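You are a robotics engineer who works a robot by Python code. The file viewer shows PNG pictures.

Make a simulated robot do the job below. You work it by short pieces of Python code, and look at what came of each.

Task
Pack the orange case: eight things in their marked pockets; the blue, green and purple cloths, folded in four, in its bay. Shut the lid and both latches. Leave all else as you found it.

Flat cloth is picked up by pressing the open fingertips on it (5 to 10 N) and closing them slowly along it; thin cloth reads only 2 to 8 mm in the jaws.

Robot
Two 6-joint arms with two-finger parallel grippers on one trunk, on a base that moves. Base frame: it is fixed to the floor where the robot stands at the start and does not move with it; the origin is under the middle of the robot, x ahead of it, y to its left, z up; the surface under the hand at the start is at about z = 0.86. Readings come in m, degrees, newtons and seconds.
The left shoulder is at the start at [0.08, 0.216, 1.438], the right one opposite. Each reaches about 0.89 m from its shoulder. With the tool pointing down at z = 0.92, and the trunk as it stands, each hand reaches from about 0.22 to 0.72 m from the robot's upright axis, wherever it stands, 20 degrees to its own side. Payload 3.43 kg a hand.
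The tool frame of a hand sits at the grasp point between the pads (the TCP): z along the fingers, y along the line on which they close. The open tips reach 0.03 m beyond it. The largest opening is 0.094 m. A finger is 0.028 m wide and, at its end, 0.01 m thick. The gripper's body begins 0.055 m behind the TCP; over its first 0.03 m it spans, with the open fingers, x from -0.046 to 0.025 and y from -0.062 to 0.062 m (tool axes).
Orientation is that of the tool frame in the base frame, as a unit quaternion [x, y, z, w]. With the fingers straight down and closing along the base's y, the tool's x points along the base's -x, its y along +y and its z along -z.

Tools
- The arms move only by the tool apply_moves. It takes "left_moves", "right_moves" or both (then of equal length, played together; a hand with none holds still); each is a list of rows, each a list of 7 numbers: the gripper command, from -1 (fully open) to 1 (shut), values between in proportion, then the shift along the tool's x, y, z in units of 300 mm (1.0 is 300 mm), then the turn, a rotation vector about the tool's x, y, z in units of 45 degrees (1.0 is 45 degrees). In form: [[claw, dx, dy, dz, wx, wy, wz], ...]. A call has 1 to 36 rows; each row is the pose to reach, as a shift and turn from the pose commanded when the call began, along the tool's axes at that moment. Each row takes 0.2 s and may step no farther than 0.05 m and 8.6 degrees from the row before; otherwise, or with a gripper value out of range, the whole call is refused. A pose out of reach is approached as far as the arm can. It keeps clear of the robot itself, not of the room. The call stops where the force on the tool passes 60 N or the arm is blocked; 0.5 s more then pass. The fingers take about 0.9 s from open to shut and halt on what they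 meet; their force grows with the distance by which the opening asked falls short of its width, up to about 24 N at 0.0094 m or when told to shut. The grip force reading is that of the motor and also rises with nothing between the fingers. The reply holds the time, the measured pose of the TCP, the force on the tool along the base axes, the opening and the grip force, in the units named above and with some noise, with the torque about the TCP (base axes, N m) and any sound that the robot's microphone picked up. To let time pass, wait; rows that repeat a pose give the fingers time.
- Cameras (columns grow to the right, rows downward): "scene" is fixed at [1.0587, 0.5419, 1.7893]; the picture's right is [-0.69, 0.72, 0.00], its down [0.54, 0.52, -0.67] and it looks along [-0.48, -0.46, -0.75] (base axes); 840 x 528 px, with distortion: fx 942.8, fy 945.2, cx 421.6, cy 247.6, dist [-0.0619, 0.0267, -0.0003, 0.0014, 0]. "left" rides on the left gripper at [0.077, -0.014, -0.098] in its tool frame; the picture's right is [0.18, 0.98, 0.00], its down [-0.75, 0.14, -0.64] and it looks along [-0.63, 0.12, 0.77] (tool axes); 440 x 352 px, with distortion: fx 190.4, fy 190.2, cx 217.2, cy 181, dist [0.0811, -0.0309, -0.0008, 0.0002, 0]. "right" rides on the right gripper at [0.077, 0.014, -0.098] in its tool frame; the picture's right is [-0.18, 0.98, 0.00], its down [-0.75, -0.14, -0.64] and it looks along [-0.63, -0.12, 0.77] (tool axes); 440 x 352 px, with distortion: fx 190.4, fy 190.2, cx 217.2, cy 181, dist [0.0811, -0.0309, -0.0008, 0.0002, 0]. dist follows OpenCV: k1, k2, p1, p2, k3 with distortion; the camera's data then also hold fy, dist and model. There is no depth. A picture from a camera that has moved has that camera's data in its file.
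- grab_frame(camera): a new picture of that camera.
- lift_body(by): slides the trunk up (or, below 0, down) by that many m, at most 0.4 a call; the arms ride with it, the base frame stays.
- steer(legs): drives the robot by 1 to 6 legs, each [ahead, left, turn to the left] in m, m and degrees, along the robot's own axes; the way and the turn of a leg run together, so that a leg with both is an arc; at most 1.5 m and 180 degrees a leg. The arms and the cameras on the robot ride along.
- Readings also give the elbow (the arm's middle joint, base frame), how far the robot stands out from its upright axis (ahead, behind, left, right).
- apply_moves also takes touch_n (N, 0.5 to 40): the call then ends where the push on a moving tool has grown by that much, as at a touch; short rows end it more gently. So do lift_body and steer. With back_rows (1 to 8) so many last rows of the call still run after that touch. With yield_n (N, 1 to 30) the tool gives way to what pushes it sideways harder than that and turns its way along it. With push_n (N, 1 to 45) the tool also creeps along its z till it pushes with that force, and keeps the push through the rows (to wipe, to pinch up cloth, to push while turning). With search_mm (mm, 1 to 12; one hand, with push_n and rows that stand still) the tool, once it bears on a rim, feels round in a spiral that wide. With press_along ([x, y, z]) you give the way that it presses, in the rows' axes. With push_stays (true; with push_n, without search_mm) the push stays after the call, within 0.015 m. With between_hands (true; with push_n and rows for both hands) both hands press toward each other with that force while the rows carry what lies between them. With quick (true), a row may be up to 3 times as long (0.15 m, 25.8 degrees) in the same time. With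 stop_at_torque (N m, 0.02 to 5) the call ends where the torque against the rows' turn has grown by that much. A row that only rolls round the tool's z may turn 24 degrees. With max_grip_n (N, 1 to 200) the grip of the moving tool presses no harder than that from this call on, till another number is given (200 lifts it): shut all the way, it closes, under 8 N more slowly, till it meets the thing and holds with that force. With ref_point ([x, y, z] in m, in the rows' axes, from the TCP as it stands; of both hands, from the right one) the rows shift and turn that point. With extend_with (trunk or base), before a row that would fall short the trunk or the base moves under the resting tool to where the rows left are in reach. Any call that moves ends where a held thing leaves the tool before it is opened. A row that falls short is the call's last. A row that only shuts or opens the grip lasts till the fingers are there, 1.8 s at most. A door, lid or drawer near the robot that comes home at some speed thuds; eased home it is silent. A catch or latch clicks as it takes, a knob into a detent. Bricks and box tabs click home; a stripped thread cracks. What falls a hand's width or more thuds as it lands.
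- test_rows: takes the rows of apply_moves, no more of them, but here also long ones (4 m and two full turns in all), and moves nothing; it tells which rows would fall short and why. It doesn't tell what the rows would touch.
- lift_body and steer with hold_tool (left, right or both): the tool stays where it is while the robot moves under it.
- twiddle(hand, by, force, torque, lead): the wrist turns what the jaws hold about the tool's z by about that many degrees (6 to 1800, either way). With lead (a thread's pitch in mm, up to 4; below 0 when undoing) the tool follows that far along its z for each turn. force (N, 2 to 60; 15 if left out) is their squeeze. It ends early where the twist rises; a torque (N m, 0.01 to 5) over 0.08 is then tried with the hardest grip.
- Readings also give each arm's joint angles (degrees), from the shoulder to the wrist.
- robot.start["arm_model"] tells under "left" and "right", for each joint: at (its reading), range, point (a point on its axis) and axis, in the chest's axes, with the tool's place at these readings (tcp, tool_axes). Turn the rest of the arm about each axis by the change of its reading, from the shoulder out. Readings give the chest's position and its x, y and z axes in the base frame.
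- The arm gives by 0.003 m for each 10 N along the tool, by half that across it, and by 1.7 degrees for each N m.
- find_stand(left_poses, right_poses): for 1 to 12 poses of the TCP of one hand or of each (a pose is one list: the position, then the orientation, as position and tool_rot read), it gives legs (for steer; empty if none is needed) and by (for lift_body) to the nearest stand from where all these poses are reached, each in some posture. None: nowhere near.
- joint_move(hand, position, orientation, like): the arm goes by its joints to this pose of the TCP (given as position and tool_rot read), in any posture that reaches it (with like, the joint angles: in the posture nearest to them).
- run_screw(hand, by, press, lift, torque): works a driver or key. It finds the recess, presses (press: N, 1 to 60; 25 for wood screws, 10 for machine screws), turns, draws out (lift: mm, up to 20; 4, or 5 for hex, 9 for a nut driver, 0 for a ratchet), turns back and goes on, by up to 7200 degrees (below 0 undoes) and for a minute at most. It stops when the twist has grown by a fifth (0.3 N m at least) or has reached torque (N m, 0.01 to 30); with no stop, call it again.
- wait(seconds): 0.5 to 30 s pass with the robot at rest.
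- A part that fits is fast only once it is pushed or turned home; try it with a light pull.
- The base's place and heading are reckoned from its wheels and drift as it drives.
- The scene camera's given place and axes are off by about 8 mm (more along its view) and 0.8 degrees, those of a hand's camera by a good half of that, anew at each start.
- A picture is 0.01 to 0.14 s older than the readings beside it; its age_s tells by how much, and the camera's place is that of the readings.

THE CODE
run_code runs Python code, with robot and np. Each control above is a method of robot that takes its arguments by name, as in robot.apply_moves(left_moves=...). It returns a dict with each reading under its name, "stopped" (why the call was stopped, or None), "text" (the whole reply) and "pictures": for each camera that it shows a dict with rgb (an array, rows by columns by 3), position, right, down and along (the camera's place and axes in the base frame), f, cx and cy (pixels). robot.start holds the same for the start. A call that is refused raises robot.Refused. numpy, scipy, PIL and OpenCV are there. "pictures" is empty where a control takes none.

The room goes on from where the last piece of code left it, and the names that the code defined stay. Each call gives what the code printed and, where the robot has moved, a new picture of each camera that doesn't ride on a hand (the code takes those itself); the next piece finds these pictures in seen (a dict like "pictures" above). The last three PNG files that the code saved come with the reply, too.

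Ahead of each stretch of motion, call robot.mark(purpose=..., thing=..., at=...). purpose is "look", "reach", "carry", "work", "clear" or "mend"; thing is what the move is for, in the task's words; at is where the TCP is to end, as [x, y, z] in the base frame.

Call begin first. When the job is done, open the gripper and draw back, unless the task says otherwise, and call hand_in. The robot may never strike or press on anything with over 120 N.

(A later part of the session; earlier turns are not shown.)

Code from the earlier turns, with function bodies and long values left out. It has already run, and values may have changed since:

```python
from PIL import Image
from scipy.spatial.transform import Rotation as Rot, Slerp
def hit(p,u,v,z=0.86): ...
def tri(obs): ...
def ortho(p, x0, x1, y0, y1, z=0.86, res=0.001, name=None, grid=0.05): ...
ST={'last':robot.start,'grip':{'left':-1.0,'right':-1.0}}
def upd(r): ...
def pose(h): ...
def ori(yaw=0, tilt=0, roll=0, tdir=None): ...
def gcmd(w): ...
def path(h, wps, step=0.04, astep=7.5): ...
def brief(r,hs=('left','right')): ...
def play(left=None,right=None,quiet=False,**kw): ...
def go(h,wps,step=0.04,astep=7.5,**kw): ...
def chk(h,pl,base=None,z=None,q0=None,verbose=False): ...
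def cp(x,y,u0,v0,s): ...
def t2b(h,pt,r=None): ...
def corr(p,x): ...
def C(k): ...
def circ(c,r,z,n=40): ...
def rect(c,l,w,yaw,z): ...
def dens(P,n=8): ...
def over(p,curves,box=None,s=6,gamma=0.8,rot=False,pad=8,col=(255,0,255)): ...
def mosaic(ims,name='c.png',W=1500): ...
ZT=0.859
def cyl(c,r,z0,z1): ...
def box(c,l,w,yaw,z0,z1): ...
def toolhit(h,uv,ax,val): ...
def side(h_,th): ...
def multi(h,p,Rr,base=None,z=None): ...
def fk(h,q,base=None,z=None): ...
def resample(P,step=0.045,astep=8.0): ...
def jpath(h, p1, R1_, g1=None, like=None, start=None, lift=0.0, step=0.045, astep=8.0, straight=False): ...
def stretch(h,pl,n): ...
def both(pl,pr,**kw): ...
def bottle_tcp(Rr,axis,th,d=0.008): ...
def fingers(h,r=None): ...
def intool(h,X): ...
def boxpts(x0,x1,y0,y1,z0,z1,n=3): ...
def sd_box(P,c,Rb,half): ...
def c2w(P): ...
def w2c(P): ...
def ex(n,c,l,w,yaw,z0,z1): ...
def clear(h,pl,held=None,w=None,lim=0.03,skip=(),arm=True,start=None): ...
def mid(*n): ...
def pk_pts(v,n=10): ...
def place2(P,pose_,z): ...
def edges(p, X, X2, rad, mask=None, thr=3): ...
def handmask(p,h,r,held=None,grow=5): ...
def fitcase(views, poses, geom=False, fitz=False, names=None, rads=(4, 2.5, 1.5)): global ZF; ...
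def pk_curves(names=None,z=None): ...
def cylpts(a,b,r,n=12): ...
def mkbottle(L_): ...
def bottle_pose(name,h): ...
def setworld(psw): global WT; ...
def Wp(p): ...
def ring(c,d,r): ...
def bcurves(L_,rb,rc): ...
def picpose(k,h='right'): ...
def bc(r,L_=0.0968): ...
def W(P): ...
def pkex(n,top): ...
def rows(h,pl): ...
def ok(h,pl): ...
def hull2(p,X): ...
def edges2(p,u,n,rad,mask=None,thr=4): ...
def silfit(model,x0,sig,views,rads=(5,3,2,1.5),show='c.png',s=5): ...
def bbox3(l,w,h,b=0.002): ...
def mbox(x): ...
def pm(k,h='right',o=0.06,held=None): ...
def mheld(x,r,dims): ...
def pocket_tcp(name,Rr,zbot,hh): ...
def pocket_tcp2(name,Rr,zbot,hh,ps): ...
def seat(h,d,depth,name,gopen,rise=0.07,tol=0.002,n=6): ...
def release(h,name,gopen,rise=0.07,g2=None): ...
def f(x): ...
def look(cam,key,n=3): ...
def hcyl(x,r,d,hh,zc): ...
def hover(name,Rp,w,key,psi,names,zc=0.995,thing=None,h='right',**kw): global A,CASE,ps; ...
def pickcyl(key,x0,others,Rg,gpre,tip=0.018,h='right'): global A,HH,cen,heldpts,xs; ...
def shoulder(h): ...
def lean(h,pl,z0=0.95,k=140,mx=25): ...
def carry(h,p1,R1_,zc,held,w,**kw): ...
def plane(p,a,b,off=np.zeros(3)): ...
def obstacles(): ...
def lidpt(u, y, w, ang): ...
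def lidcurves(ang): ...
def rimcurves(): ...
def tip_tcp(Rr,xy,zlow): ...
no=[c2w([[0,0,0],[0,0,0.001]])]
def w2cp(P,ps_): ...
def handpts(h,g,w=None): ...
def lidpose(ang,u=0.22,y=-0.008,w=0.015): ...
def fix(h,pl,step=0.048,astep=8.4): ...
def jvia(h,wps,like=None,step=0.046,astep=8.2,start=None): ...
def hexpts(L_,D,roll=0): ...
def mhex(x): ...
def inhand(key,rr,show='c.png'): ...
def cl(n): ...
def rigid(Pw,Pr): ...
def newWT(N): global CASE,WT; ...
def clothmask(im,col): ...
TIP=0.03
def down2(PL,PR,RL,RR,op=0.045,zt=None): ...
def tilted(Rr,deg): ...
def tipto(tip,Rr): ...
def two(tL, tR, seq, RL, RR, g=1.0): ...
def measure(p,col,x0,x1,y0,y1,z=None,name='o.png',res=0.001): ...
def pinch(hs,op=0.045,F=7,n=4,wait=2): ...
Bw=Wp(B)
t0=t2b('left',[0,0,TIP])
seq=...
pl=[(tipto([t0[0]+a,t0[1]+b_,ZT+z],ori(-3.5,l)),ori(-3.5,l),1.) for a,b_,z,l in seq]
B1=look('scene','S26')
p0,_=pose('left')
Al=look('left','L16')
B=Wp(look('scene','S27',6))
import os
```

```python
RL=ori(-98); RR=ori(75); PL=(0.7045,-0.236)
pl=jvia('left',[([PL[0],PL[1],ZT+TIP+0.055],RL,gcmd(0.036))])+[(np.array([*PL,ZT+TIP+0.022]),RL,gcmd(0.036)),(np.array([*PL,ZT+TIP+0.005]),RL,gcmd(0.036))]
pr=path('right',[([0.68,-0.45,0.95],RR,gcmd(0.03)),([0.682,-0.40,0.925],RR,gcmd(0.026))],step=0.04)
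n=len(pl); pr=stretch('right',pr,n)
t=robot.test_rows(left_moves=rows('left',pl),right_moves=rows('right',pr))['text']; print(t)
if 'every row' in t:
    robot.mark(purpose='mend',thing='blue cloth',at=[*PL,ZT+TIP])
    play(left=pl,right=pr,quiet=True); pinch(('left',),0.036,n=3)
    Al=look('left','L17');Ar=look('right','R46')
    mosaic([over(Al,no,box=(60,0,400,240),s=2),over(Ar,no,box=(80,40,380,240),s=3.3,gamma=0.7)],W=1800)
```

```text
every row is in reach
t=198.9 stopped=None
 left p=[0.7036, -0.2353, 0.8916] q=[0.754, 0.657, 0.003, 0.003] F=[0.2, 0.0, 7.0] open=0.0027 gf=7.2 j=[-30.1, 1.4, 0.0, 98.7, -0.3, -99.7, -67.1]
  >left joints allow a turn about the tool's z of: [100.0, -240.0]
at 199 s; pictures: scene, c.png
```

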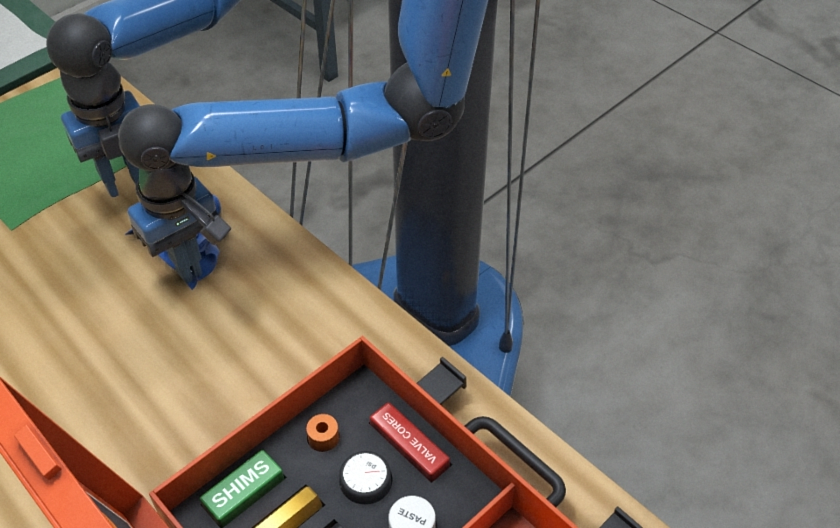

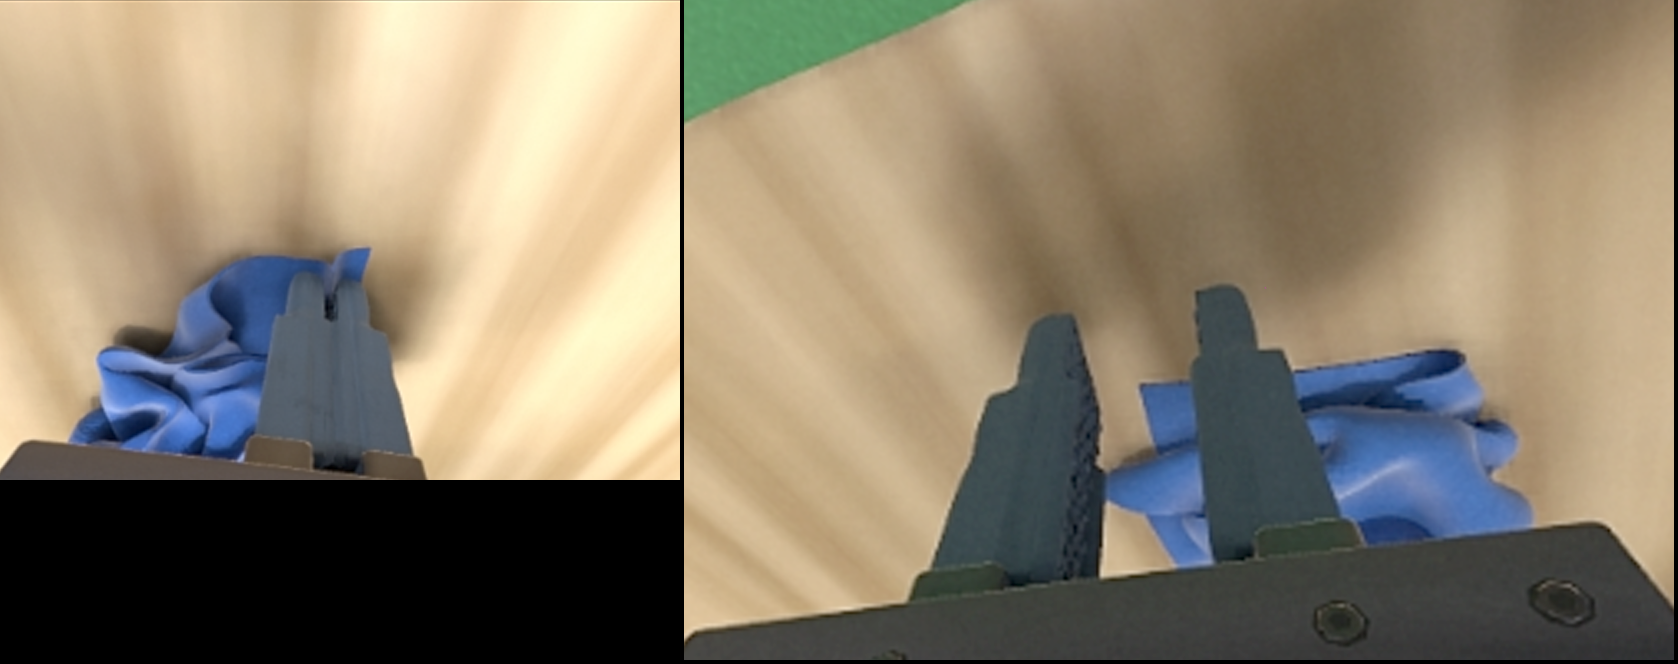

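```python
for xy in ((456,384),(471,450),(612,372),(776,350),(620,400),(510,440)): print(xy,hit(Ar,*cp(*xy,80,40,3.3),ZT+.001))
print('flap tip',tri([(Ar,*cp(420,480,80,40,3.3)),(Wp(C('S27')),*cp(921-724,252,60,150,3))]))
ortho(Ar,0.58,0.76,-0.42,-0.28,z=ZT+.001,res=0.00025,name='o.png',grid=0.02)
```

```text
(456, 384) [ 0.6947 -0.3733  0.86  ]
(471, 450) [ 0.7014 -0.3477  0.86  ]
(612, 372) [ 0.6508 -0.3566  0.86  ]
(776, 350) [ 0.6066 -0.343   0.86  ]
(620, 400) [ 0.6514 -0.3457  0.86  ]
(510, 440) [ 0.6881 -0.346   0.86  ]
flap tip (array([ 0.722 , -0.3486,  0.866 ]), [0.001887997068930602, 0.0018879970689304857])
at 199 s; pictures: o.png
```

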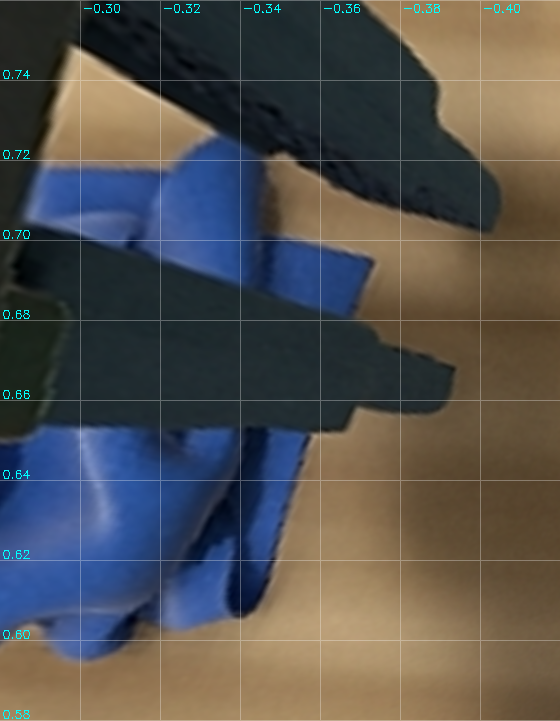

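```python
RR=ori(69); PR=np.array([0.6750,-0.3625]); inw=np.array([np.cos(np.radians(69)),np.sin(np.radians(69))])
go('right',[([*(PR-0.016*inw),ZT+TIP+0.014],RR,gcmd(0.03)),([*(PR-0.008*inw),ZT+TIP+0.006],RR,None),([*PR,ZT+TIP+0.005],RR,None)],step=0.03,quiet=True)
pinch(('right',),0.03,n=3)
Ar=look('right','R47'); mosaic([over(Ar,no,box=(120,60,340,240),s=4,gamma=0.7)])
```

```text
t=202.2 stopped=None
 right p=[0.6765, -0.3617, 0.892] q=[-0.567, 0.824, 0.0, -0.001] F=[1.5, -0.1, 4.7] open=0.002 gf=15.8 j=[-22.6, -6.2, 0.0, 106.8, -0.1, -100.8, -47.1]
  >right joints allow a turn about the tool's z of: [210.0, -120.0]
at 202 s; pictures: scene, c.png
```

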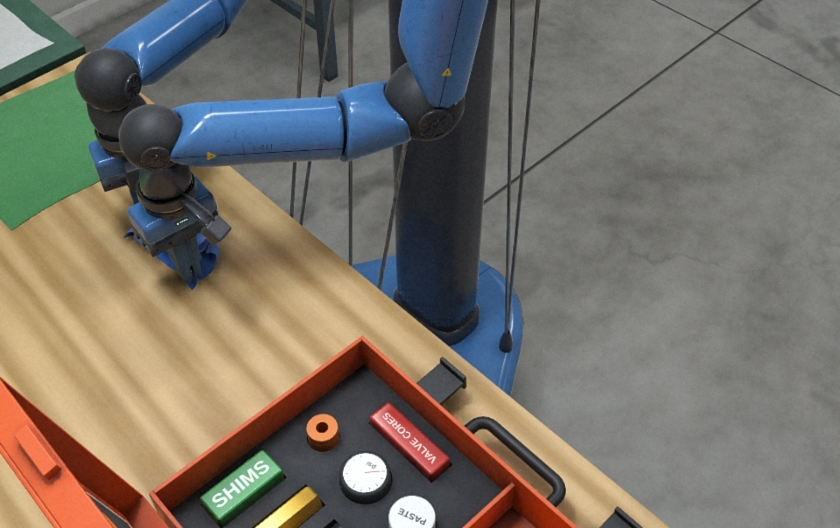

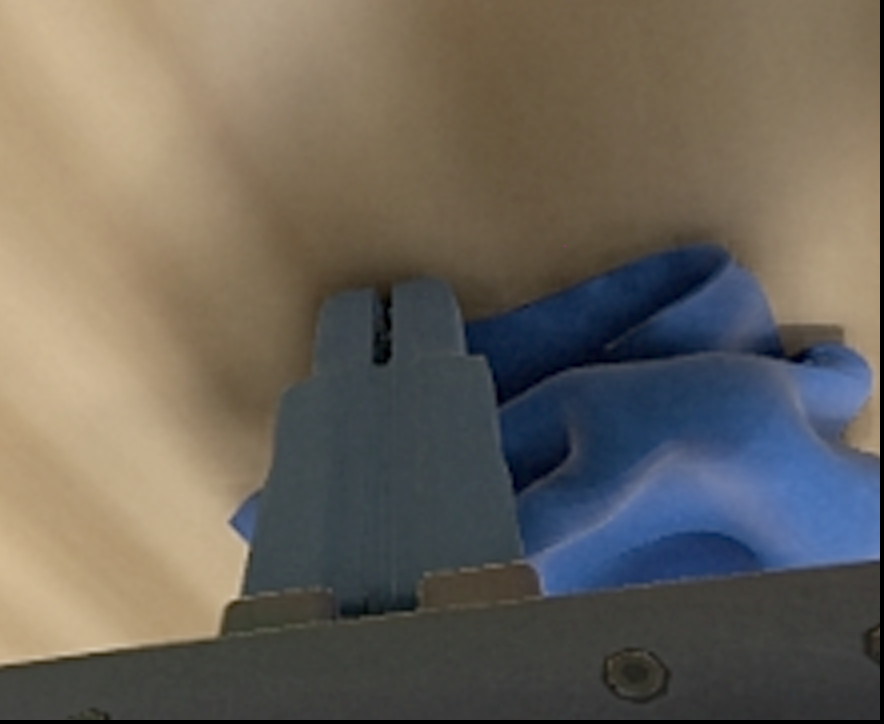

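```python
def pair(seq,g=1.):
    # seq: (mid x, mid y, half span, tip height, lean, yaw[, grip])
    o={'left':[],'right':[]}
    for s in seq:
        x,y,hs_,z,l,yw=s[:6]; f_=np.array([np.cos(np.radians(yw)),np.sin(np.radians(yw)),0]); l_=np.array([-f_[1],f_[0],0])
        for h,sg in (('left',1),('right',-1)):
            Rr=Rot.from_rotvec(-l_*np.radians(l))*ori(yw-90*sg); o[h].append((tipto(np.array([x,y,ZT+z])+sg*hs_*l_,Rr),Rr,s[6] if len(s)>6 else g))
    return o
def tips(h): return t2b(h,[0,0,TIP])
def ok2(pp):
    t=robot.test_rows(left_moves=rows('left',pp['left']),right_moves=rows('right',pp['right']))['text']
    if 'every row' not in t: print(t)
    return 'every row' in t
def fix2(pp,step=0.045,astep=8.3):
    o={h:[] for h in pp}; prev={h:(*pose(h),ST['grip'][h]) for h in pp}
    for i in range(len(pp['left'])):
        n=max(len(resample([prev[h],pp[h][i]],step,astep)) for h in pp)
        for h in pp:
            a,b=prev[h],pp[h][i]
            o[h]+=[(a[0]+(b[0]-a[0])*u,a[1]*Rot.from_rotvec((a[1].inv()*b[1]).as_rotvec()*u),a[2]+(b[2]-a[2])*u) for u in np.arange(1,n+1)/n]; prev[h]=b
    return o
pL,RL=pose('left');pR,RR=pose('right')
pp=pair([(0.705,-0.297,0.075,0.035,0,-12),(0.725,-0.293,0.092,0.07,4,-9),(0.75,-0.288,0.105,0.11,9,-6),(0.78,-0.284,0.112,0.15,14,-4),(0.81,-0.28,0.114,0.19,18,-3),(0.835,-0.28,0.115,0.225,21,-3),(0.85,-0.28,0.115,0.25,24,-3)])
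pp['left']=[(pL+[0,0,0.008],RL,1.)]+pp['left'];pp['right']=[(pR+[0,0,0.008],RR,1.)]+pp['right']; pp=fix2(pp)
if ok2(pp):
    play(**pp); Al=look('left','L18');Ar=look('right','R48');B=look('scene','S28')
    mosaic([over(Al,no,box=(0,0,440,240),s=1.5),over(Ar,no,box=(0,0,440,240),s=1.5),over(B,no,box=(0,130,260,420),s=2.3)],W=1400)
```

```text
right hand would fall short: row 12 (row 12: joint 5 at its end (1 is at the shoulder); short by 0.03 m and 3.0 degrees; the last pose is in reach with the trunk moved by 0.05 m; with extend_with the robot looks for a place from which the rows are in reach)
at 202 s; pictures: scene
```

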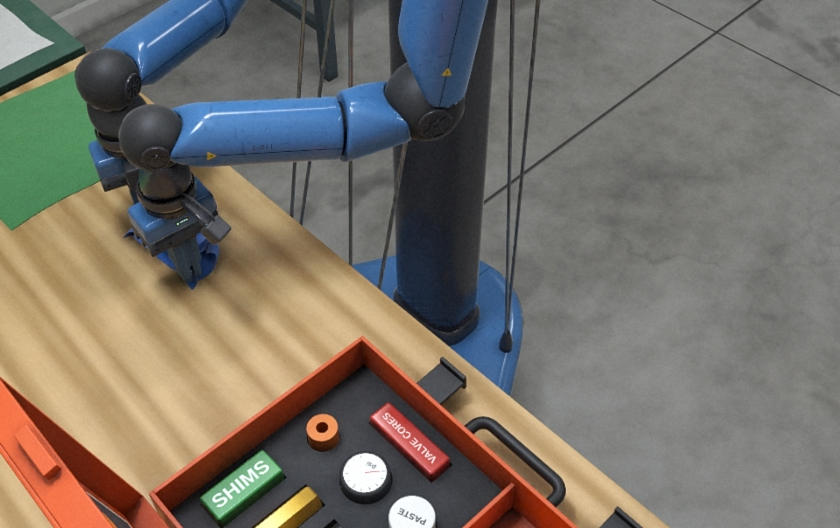

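```python
pp=pair([(0.705,-0.297,0.075,0.035,0,-12),(0.725,-0.293,0.092,0.07,5,-9),(0.75,-0.288,0.105,0.11,11,-6),(0.78,-0.284,0.112,0.15,17,-4),(0.81,-0.28,0.114,0.19,22,-3),(0.835,-0.28,0.115,0.225,27,-3),(0.85,-0.28,0.115,0.25,30,-3)])
pp['left']=[(pL+[0,0,0.008],RL,1.)]+pp['left'];pp['right']=[(pR+[0,0,0.008],RR,1.)]+pp['right']; pp=fix2(pp)
if ok2(pp):
    play(**pp); Al=look('left','L18');Ar=look('right','R48');B=look('scene','S28')
    mosaic([over(Al,no,box=(0,0,440,240),s=1.5),over(Ar,no,box=(0,0,440,240),s=1.5),over(B,no,box=(0,130,260,420),s=2.3)],W=1400)
```

```text
t=205.2 stopped=None
 left p=[0.8428, -0.165, 1.1311] q=[0.702, 0.664, 0.178, 0.185] F=[-1.4, -0.2, -2.8] open=0.0027 gf=7.5 j=[-16.9, 15.1, 0.0, 122.9, -7.7, -108.9, -80.0]
 right p=[0.8287, -0.3927, 1.1327] q=[-0.664, 0.701, -0.19, 0.175] F=[-2.1, -1.8, -3.3] open=0.0016 gf=14.2 j=[-16.0, 13.3, 0.0, 125.8, -10.1, -110.2, -77.5]
  >left joints allow a turn about the tool's z of: [90.0, -250.0]
  >right joints allow a turn about the tool's z of: [250.0, -90.0]
at 206 s; pictures: scene, c.png
```

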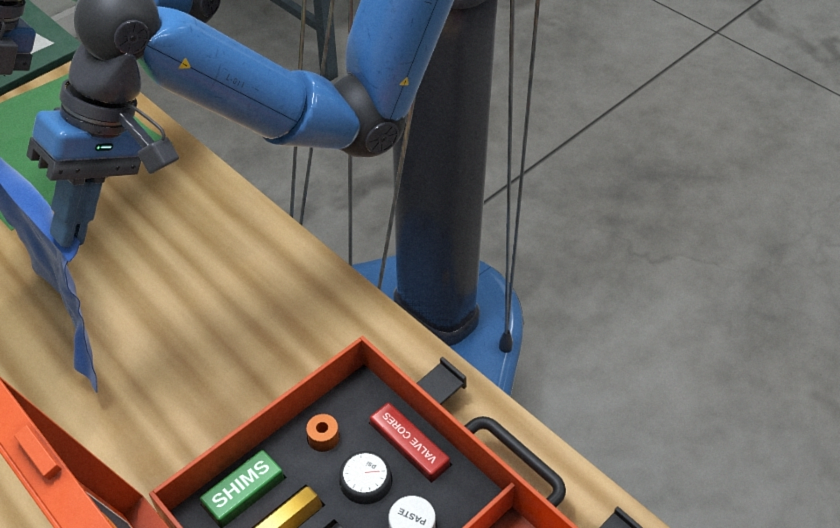

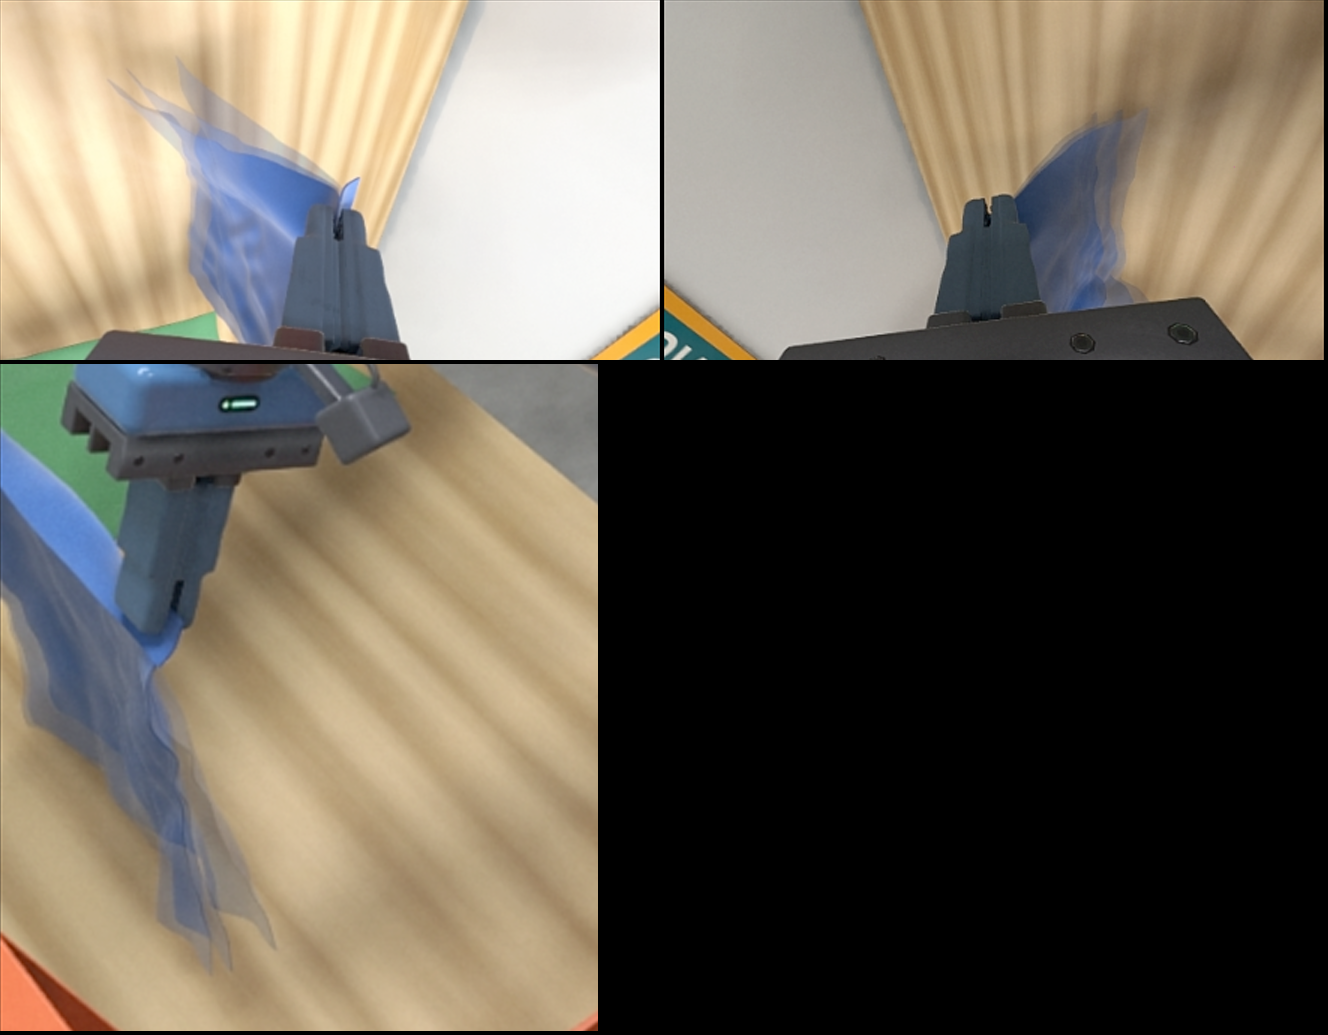

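```python
robot.mark(purpose='work',thing='blue cloth',at=[0.80,-0.165,0.9])
pp=fix2(pair([(0.848,-0.28,0.115,0.225,28,-3),(0.835,-0.28,0.115,0.203,26,-3),(0.812,-0.279,0.115,0.183,24,-3),(0.785,-0.278,0.115,0.163,22,-3),(0.755,-0.276,0.115,0.142,19,-3),(0.727,-0.275,0.115,0.12,16,-3),(0.705,-0.274,0.115,0.10,12,-3),(0.70,-0.274,0.115,0.088,9,-3)]))
if ok2(pp):
    play(**pp,quiet=True); Al=look('left','L19',1);Ar=look('right','R49',1);B=Wp(look('scene','S29',2))
    o=ortho(B,0.62,0.92,-0.45,-0.10,z=ZT+.001,res=0.0005,name='o.png',grid=0.02)
    mosaic([over(Al,no,box=(0,0,440,240),s=1.7),over(Ar,no,box=(0,0,440,240),s=1.7)],W=1600); print(tips('left'),tips('right'))
```

```text
[ 0.7056 -0.1593  0.9477] [ 0.6936 -0.3885  0.9473]
at 209 s; pictures: scene, o.png, c.png
```

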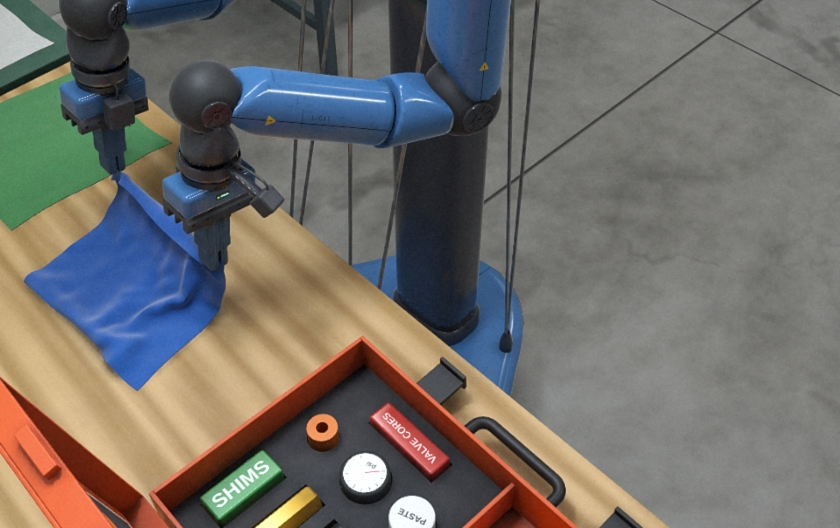

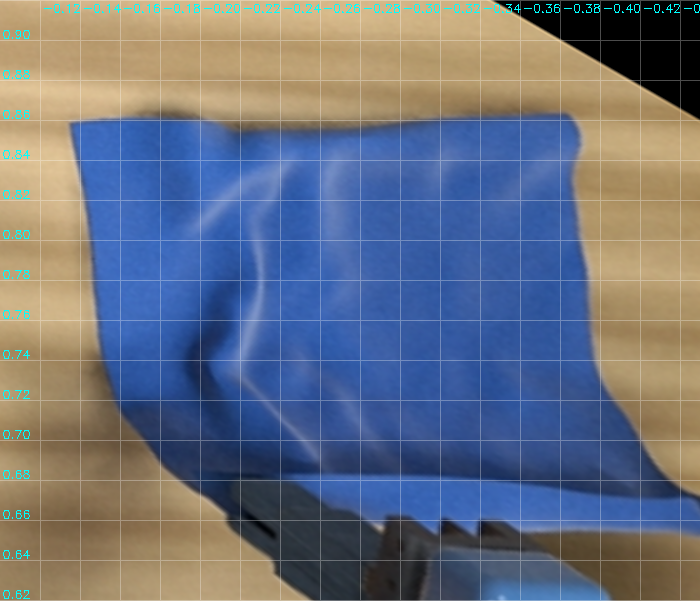

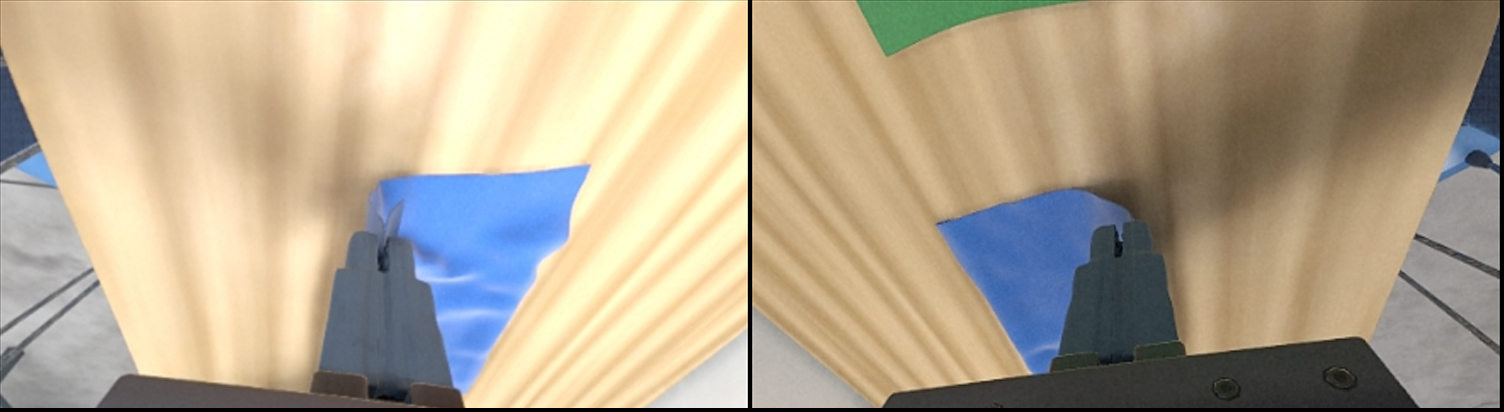

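```python
pp=fix2(pair([(0.715,-0.273,0.1145,0.087,6,-2),(0.742,-0.272,0.114,0.08,2,0),(0.77,-0.271,0.114,0.064,-3,1),(0.795,-0.2705,0.114,0.043,-7,2),(0.812,-0.2705,0.114,0.025,-10,2.5),(0.821,-0.2705,0.114,0.013,-12,2.5)]))
p2=pair([(0.821,-0.2705,0.114,0.013,-12,2.5,gcmd(0.024))])
p3=pair([(0.824,-0.2705,0.114,0.028,-10,2.5,gcmd(0.024)),(0.822,-0.2705,0.114,0.052,-4,2.5,gcmd(0.03)),(0.81,-0.2705,0.114,0.08,2,2.5,gcmd(0.04))])
if ok2({h:pp[h]+p3[h] for h in pp}):
    play(**pp,quiet=True); B1=look('scene','S30',1)
    robot.mark(purpose='clear',thing='blue cloth',at=[0.805,-0.156,0.97])
    play(**p2,quiet=True); play(**p3,quiet=True)
    Al=look('left','L20',2);Ar=look('right','R50',2);B=Wp(look('scene','S31',2))
    ims=[ortho(p,0.68,0.92,-0.44,-0.10,z=ZT+.003,res=0.0007) for p in (Al,Ar,B)]
    mosaic(ims+[over(Al,no,box=(0,0,440,240),s=1.7),over(Ar,no,box=(0,0,440,240),s=1.7)],W=1600)
```

```text
at 213 s; pictures: scene, c.png
```

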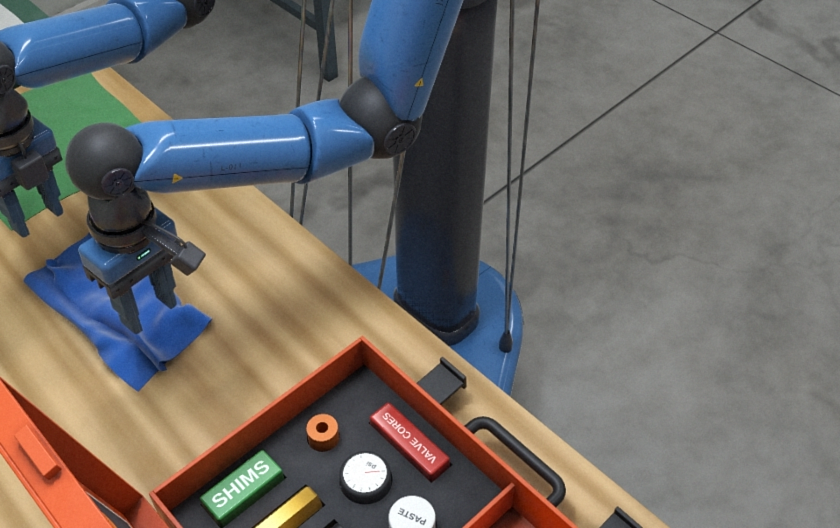

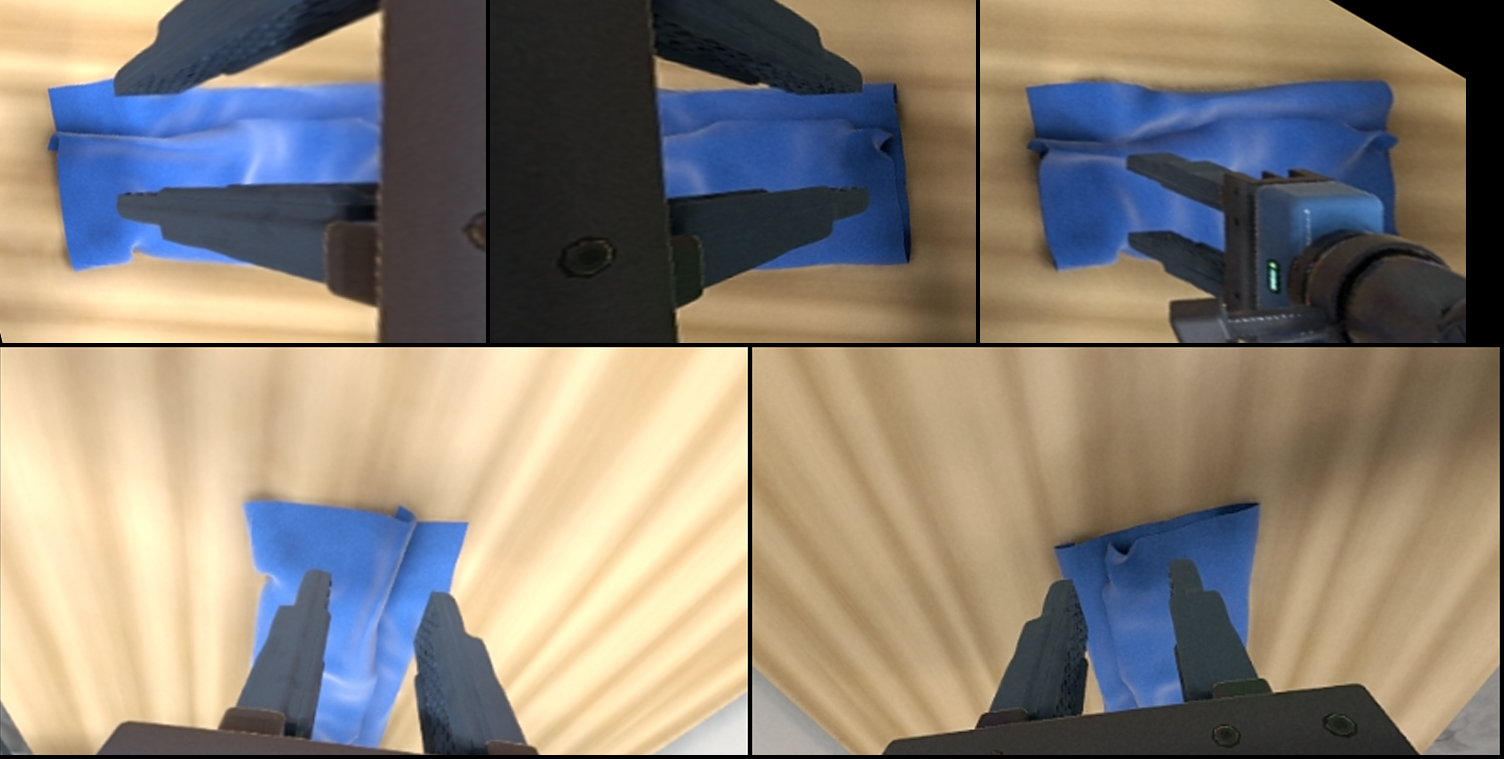

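```python
Al=look('left','L20',6);Ar=look('right','R50',6);B=Wp(look('scene','S31',6))
mosaic([over(Al,no,box=(135,80,285,180),s=5,gamma=1.3),over(Ar,no,box=(170,80,310,180),s=5,gamma=0.6),over(B,no,box=(15,230,225,400),s=5,gamma=0.7)],W=1600)
```

```text
at 213 s; pictures: c.png
```

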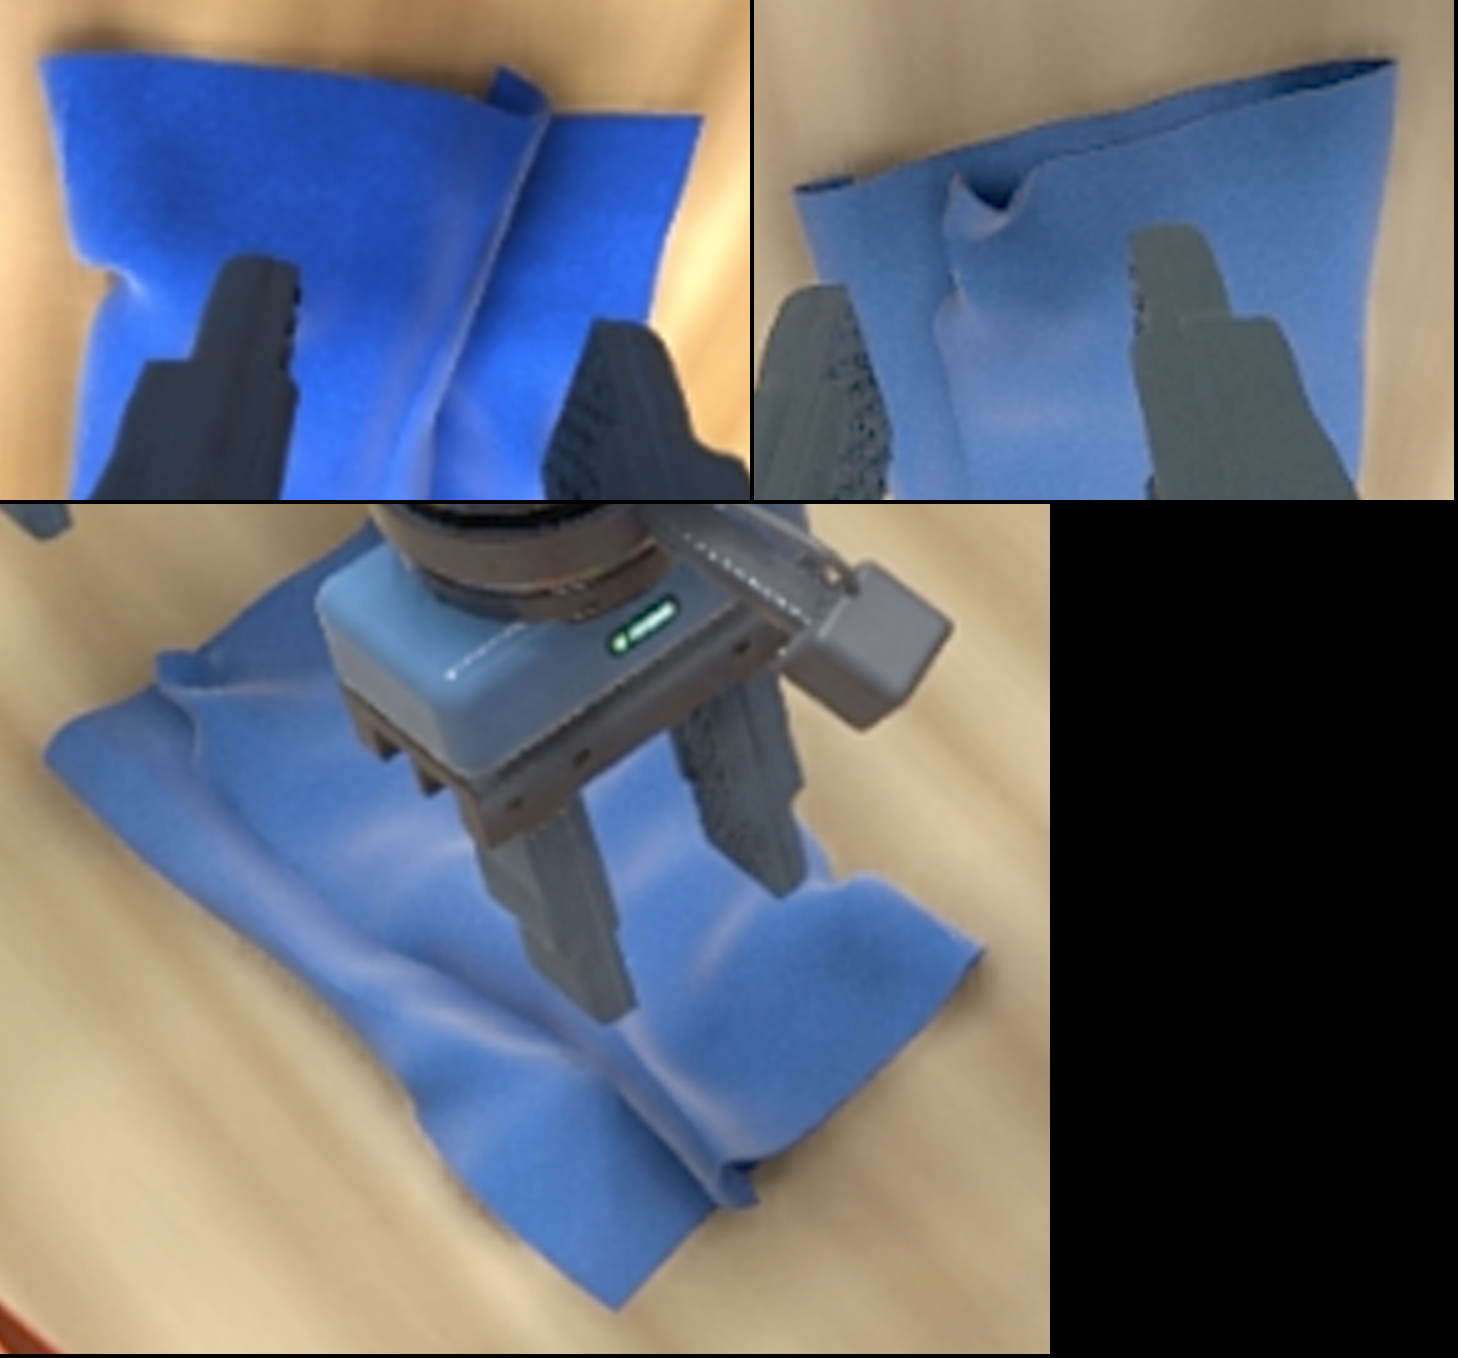

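```python
def pinchm(mv,op,F=7,n=3,wait=2):
    # mv: hand -> shift (base frame) made while closing
    kw={}
    for h,d in mv.items():
        Rr=pose(h)[1]; dd=Rr.inv().apply(np.array(d,float))/0.3
        kw[h+'_moves']=[[gcmd(op),0,0,0,0,0,0]]*wait+[[float(gcmd(op)+(1-gcmd(op))*u) if u<1 else 1.0,*(dd*u),0,0,0] for u in np.arange(1,n+1)/n]; ST['grip'][h]=1.0
    r=upd(robot.apply_moves(push_n=F,**kw)); brief(r,tuple(mv)); return r
RL=RR=ori(1); PL,PR=(0.849,-0.161),(0.852,-0.364)
pp=down2(PL,PR,RL,RR,op=0.032)
if ok2(pp):
    robot.mark(purpose='mend',thing='blue cloth',at=[*PL,ZT+TIP])
    play(**pp,quiet=True); pinchm({'left':[0,-0.013,0],'right':[0,0.013,0]},0.032)
    Al=look('left','L21',1);Ar=look('right','R51',1)
    mosaic([over(Al,no,box=(0,0,440,240),s=1.7),over(Ar,no,box=(0,0,440,240),s=1.7)],W=1600)
```

```text
t=218.2 stopped=None
 left p=[0.8497, -0.1744, 0.8916] q=[-0.008, 1.0, 0.0, 0.003] F=[0.7, 1.2, 8.3] open=0.0031 gf=4.7 j=[-14.7, 20.0, 0.0, 74.1, -0.1, -93.8, 16.2]
 right p=[0.8534, -0.3499, 0.8925] q=[-0.012, 1.0, 0.0, 0.0] F=[-2.4, 1.1, 5.6] open=0.0035 gf=4.2 j=[-16.0, 21.8, 0.0, 71.4, 0.0, -93.3, 14.0]
  >left joints allow a turn about the tool's z of: [180.0, -150.0]
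  >right joints allow a turn about the tool's z of: [150.0, -180.0]
at 218 s; pictures: scene, c.png
```

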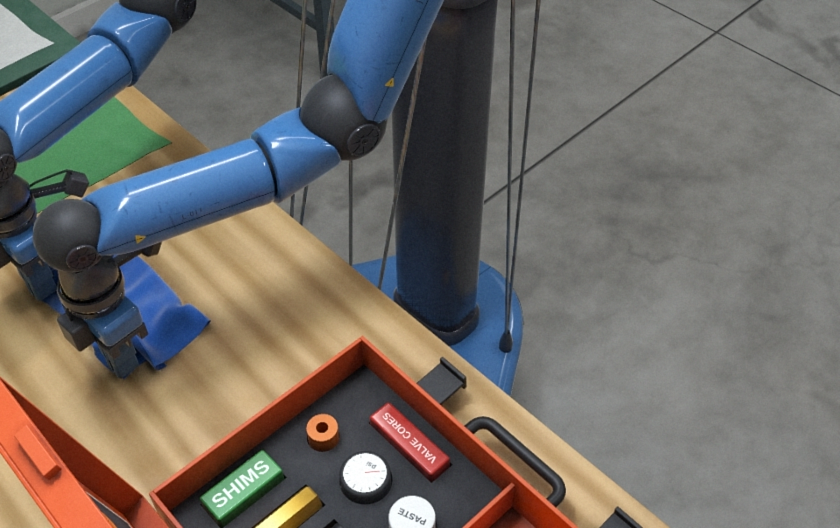

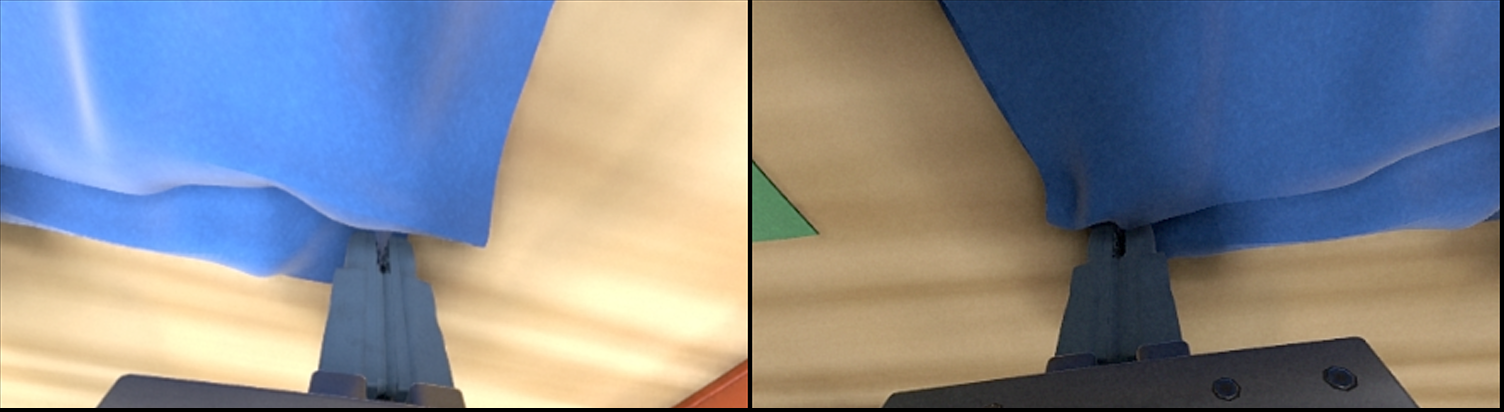

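```python
def pair0(seq,g=1.):
    o={'left':[],'right':[]}
    for s in seq:
        x,y,hs_,z,l,yw=s[:6]; l_=np.array([-np.sin(np.radians(yw)),np.cos(np.radians(yw)),0]); Rr=ori(yw,l)
        for h,sg in (('left',1),('right',-1)): o[h].append((tipto(np.array([x,y,ZT+z])+sg*hs_*l_,Rr),Rr,s[6] if len(s)>6 else g))
    return o
hs_=0.0885
pp=fix2(pair0([(0.852,-0.262,0.0878,0.012,0,1),(0.855,-0.263,hs_,0.04,1,0),(0.862,-0.265,hs_,0.08,5,-1),(0.872,-0.268,hs_,0.12,10,-2),(0.885,-0.271,hs_,0.16,15,-3),(0.90,-0.274,hs_,0.2,19,-3),(0.912,-0.276,hs_,0.235,23,-3),(0.92,-0.277,hs_,0.258,26,-3),(0.922,-0.277,hs_,0.265,27,-3)]))
if ok2(pp):
    play(**pp); Al=look('left','L22',1);Ar=look('right','R52',1);B=look('scene','S32',1)
    mosaic([over(Al,no,box=(0,0,440,240),s=1.5),over(Ar,no,box=(0,0,440,240),s=1.5),over(B,no,box=(0,180,200,460),s=2)],W=1800)
```

```text
t=220.5 stopped=None
 left p=[0.9138, -0.1874, 1.1466] q=[0.028, 0.973, -0.007, 0.23] F=[0.0, 0.8, -3.1] open=0.0027 gf=3.3 j=[-16.5, 27.6, 0.0, 106.8, -6.5, -108.4, 10.4]
 right p=[0.9044, -0.364, 1.1475] q=[0.027, 0.972, -0.01, 0.232] F=[-1.0, -2.1, -3.1] open=0.002 gf=24.2 j=[-16.6, 26.5, 0.0, 108.8, -9.4, -109.5, 13.9]
  >left joints allow a turn about the tool's z of: [180.0, -160.0]
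  >right joints allow a turn about the tool's z of: [150.0, -180.0]
at 221 s; pictures: scene, c.png
```

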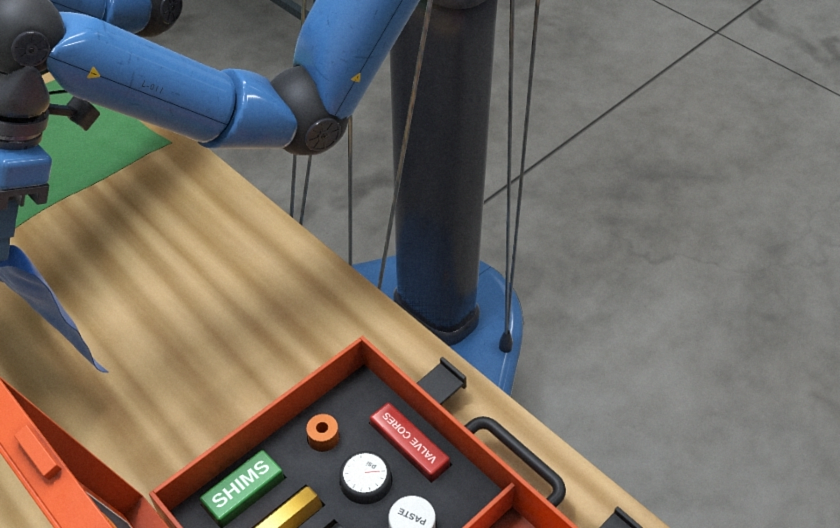

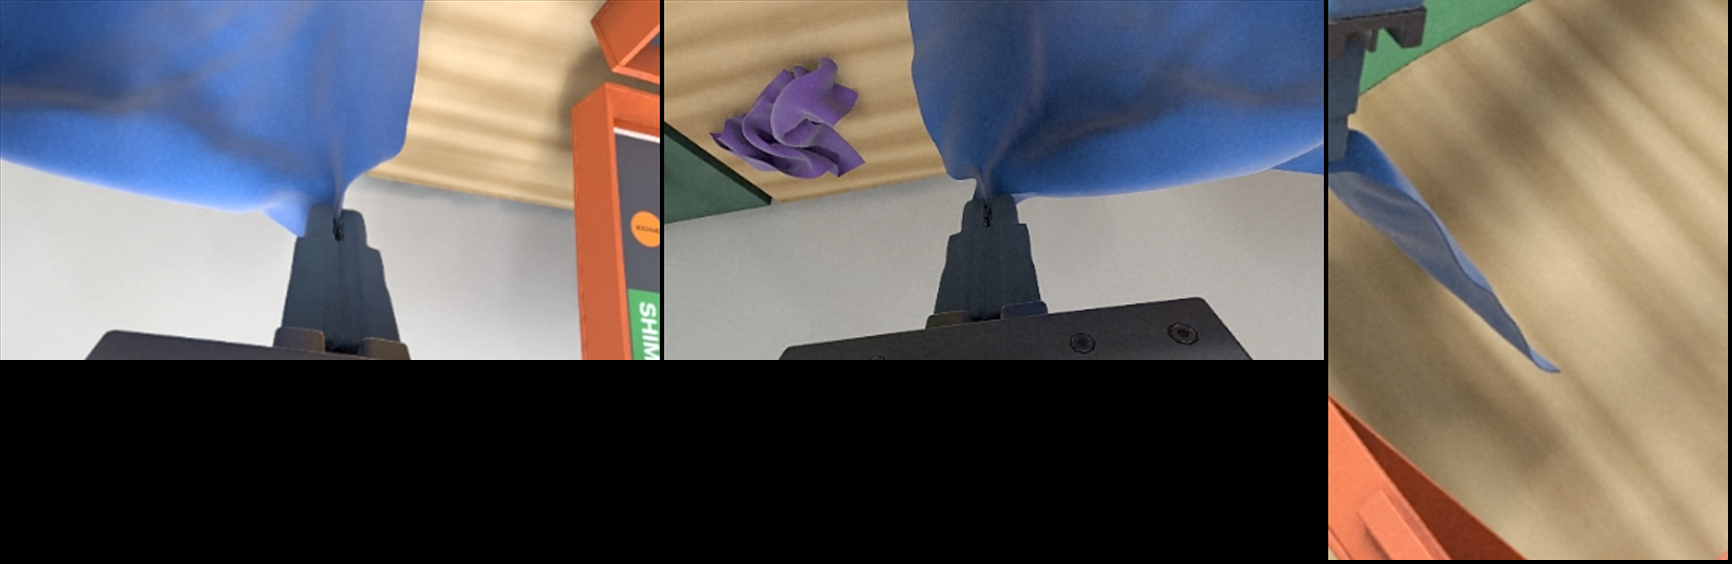

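```python
seq=[(0.86,0.266,32),(0.79,0.266,37),(0.73,0.266,41),(0.695,0.265,43),(0.685,0.264,44),(0.69,0.258,43),(0.71,0.245,39),(0.74,0.228,34),(0.775,0.203,28),(0.81,0.172,21),(0.845,0.138,14),(0.878,0.102,8),(0.908,0.068,3),(0.935,0.038,0),(0.955,0.018,0),(0.972,0.009,0),(0.98,0.008,0)]
pp=fix2(pair0([(x,-0.277-(x-0.8)*0.052,0.089,z,l,-3) for x,z,l in seq])); chk('left',pp['left']);chk('right',pp['right'])
if ok2(pp):
    play(**pp,quiet=True); B1=look('scene','S33',1)
    yy=-0.277-0.18*0.052
    play(**pair0([(0.98,yy,0.089,0.008,0,-3,gcmd(0.024))]),quiet=True)
    play(**pair0([(0.98,yy,0.089,0.03,0,-3,gcmd(0.024)),(0.965,yy,0.089,0.06,0,-3,gcmd(0.035)),(0.94,yy,0.089,0.085,2,-3,gcmd(0.045))]),quiet=True)
    Al=look('left','L23',2);Ar=look('right','R53',2);B=Wp(look('scene','S34',2))
    ims=[]
    for p in (Al,Ar,B): ortho(p,0.68,1.04,-0.45,-0.11,z=ZT+.002,res=0.0007,name='o.png'); ims.append(np.array(Image.open('o.png')))
    os.remove('o.png'); mosaic(ims,W=1600)
```

```text
left rows 24 max err 0.0268 at 7 qmin [ -45.  -11.    0.   12.  -32. -109.   11.] qmax [-13.  55.   0. 147.  -0. -65.  28.]
right rows 24 max err 0.0264 at 7 qmin [ -48.  -11.    0.   12.  -37. -110.   13.] qmax [-11.  55.   0. 147.  -0. -67.  32.]
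left hand would fall short: row 7, 8, 9, 23, 24 (row 7: joint 3 at its end (1 is at the shoulder); short by 0.037 m and 2.0 degrees; the last pose is in reach with the trunk moved by -0.05 m; with extend_with the robot looks for a place from which the rows are in reach)
right hand would fall short: row 6, 7, 8, 9, 10, 24 (row 6: joint 3 at its end (1 is at the shoulder); short by 0.006 m and 0.0 degrees; the last pose is in reach with the trunk moved by -0.15 m; with extend_with the robot looks for a place from which the rows are in reach)
at 223 s; pictures: scene
```

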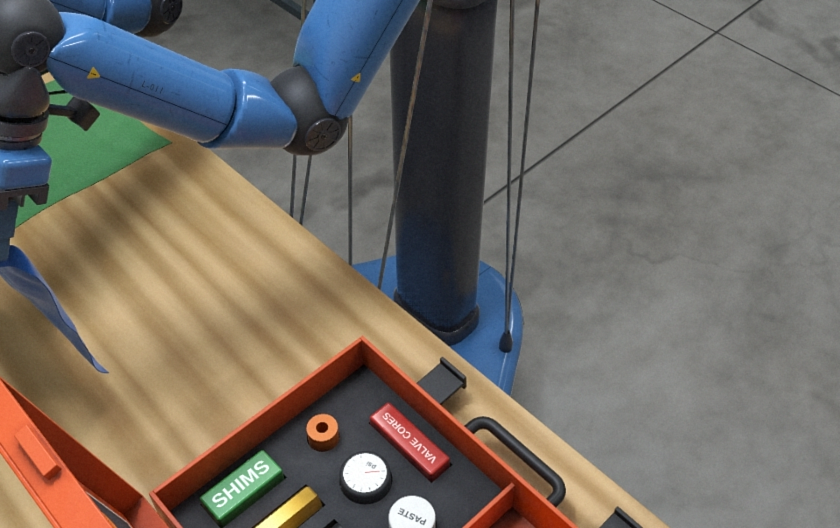

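```python
seq=[(0.87,0.266,30),(0.81,0.265,34),(0.765,0.263,36),(0.745,0.26,36),(0.75,0.254,35),(0.77,0.243,32),(0.797,0.226,28),(0.83,0.201,24),(0.863,0.171,21),(0.896,0.138,19),(0.927,0.103,18),(0.956,0.07,18),(0.982,0.041,18),(1.002,0.022,18),(1.018,0.013,19),(1.026,0.012,20)]
pp=fix2(pair0([(x,-0.277-(x-0.8)*0.052,0.089,z,l,-3) for x,z,l in seq])); chk('left',pp['left']);chk('right',pp['right'])
if ok2(pp):
    play(**pp,quiet=True); B1=look('scene','S33',1)
    yy=-0.277-0.226*0.052
    play(**pair0([(1.026,yy,0.089,0.012,20,-3,gcmd(0.024))]),quiet=True)
    play(**pair0([(1.022,yy,0.089,0.035,18,-3,gcmd(0.024)),(0.995,yy,0.089,0.065,13,-3,gcmd(0.035)),(0.955,yy,0.089,0.085,7,-3,gcmd(0.045))]),quiet=True)
    Al=look('left','L23',2);Ar=look('right','R53',2);B=Wp(look('scene','S34',2))
    ims=[]
    for p in (Al,Ar,B): ortho(p,0.72,1.08,-0.45,-0.11,z=ZT+.002,res=0.0007,name='o.png'); ims.append(np.array(Image.open('o.png')))
    os.remove('o.png'); mosaic(ims,W=1600)
```

```text
left rows 22 max err 0.0000 at 16 qmin [ -29.    0.    0.   30.  -17. -111.   11.] qmax [-14.  45.   0. 143.  -4. -56.  17.]
right rows 22 max err 0.0000 at 16 qmin [ -30.   -1.    0.   40.  -20. -112.   14.] qmax [-11.  40.   0. 144.  -5. -60.  20.]
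at 232 s; pictures: scene, c.png
```

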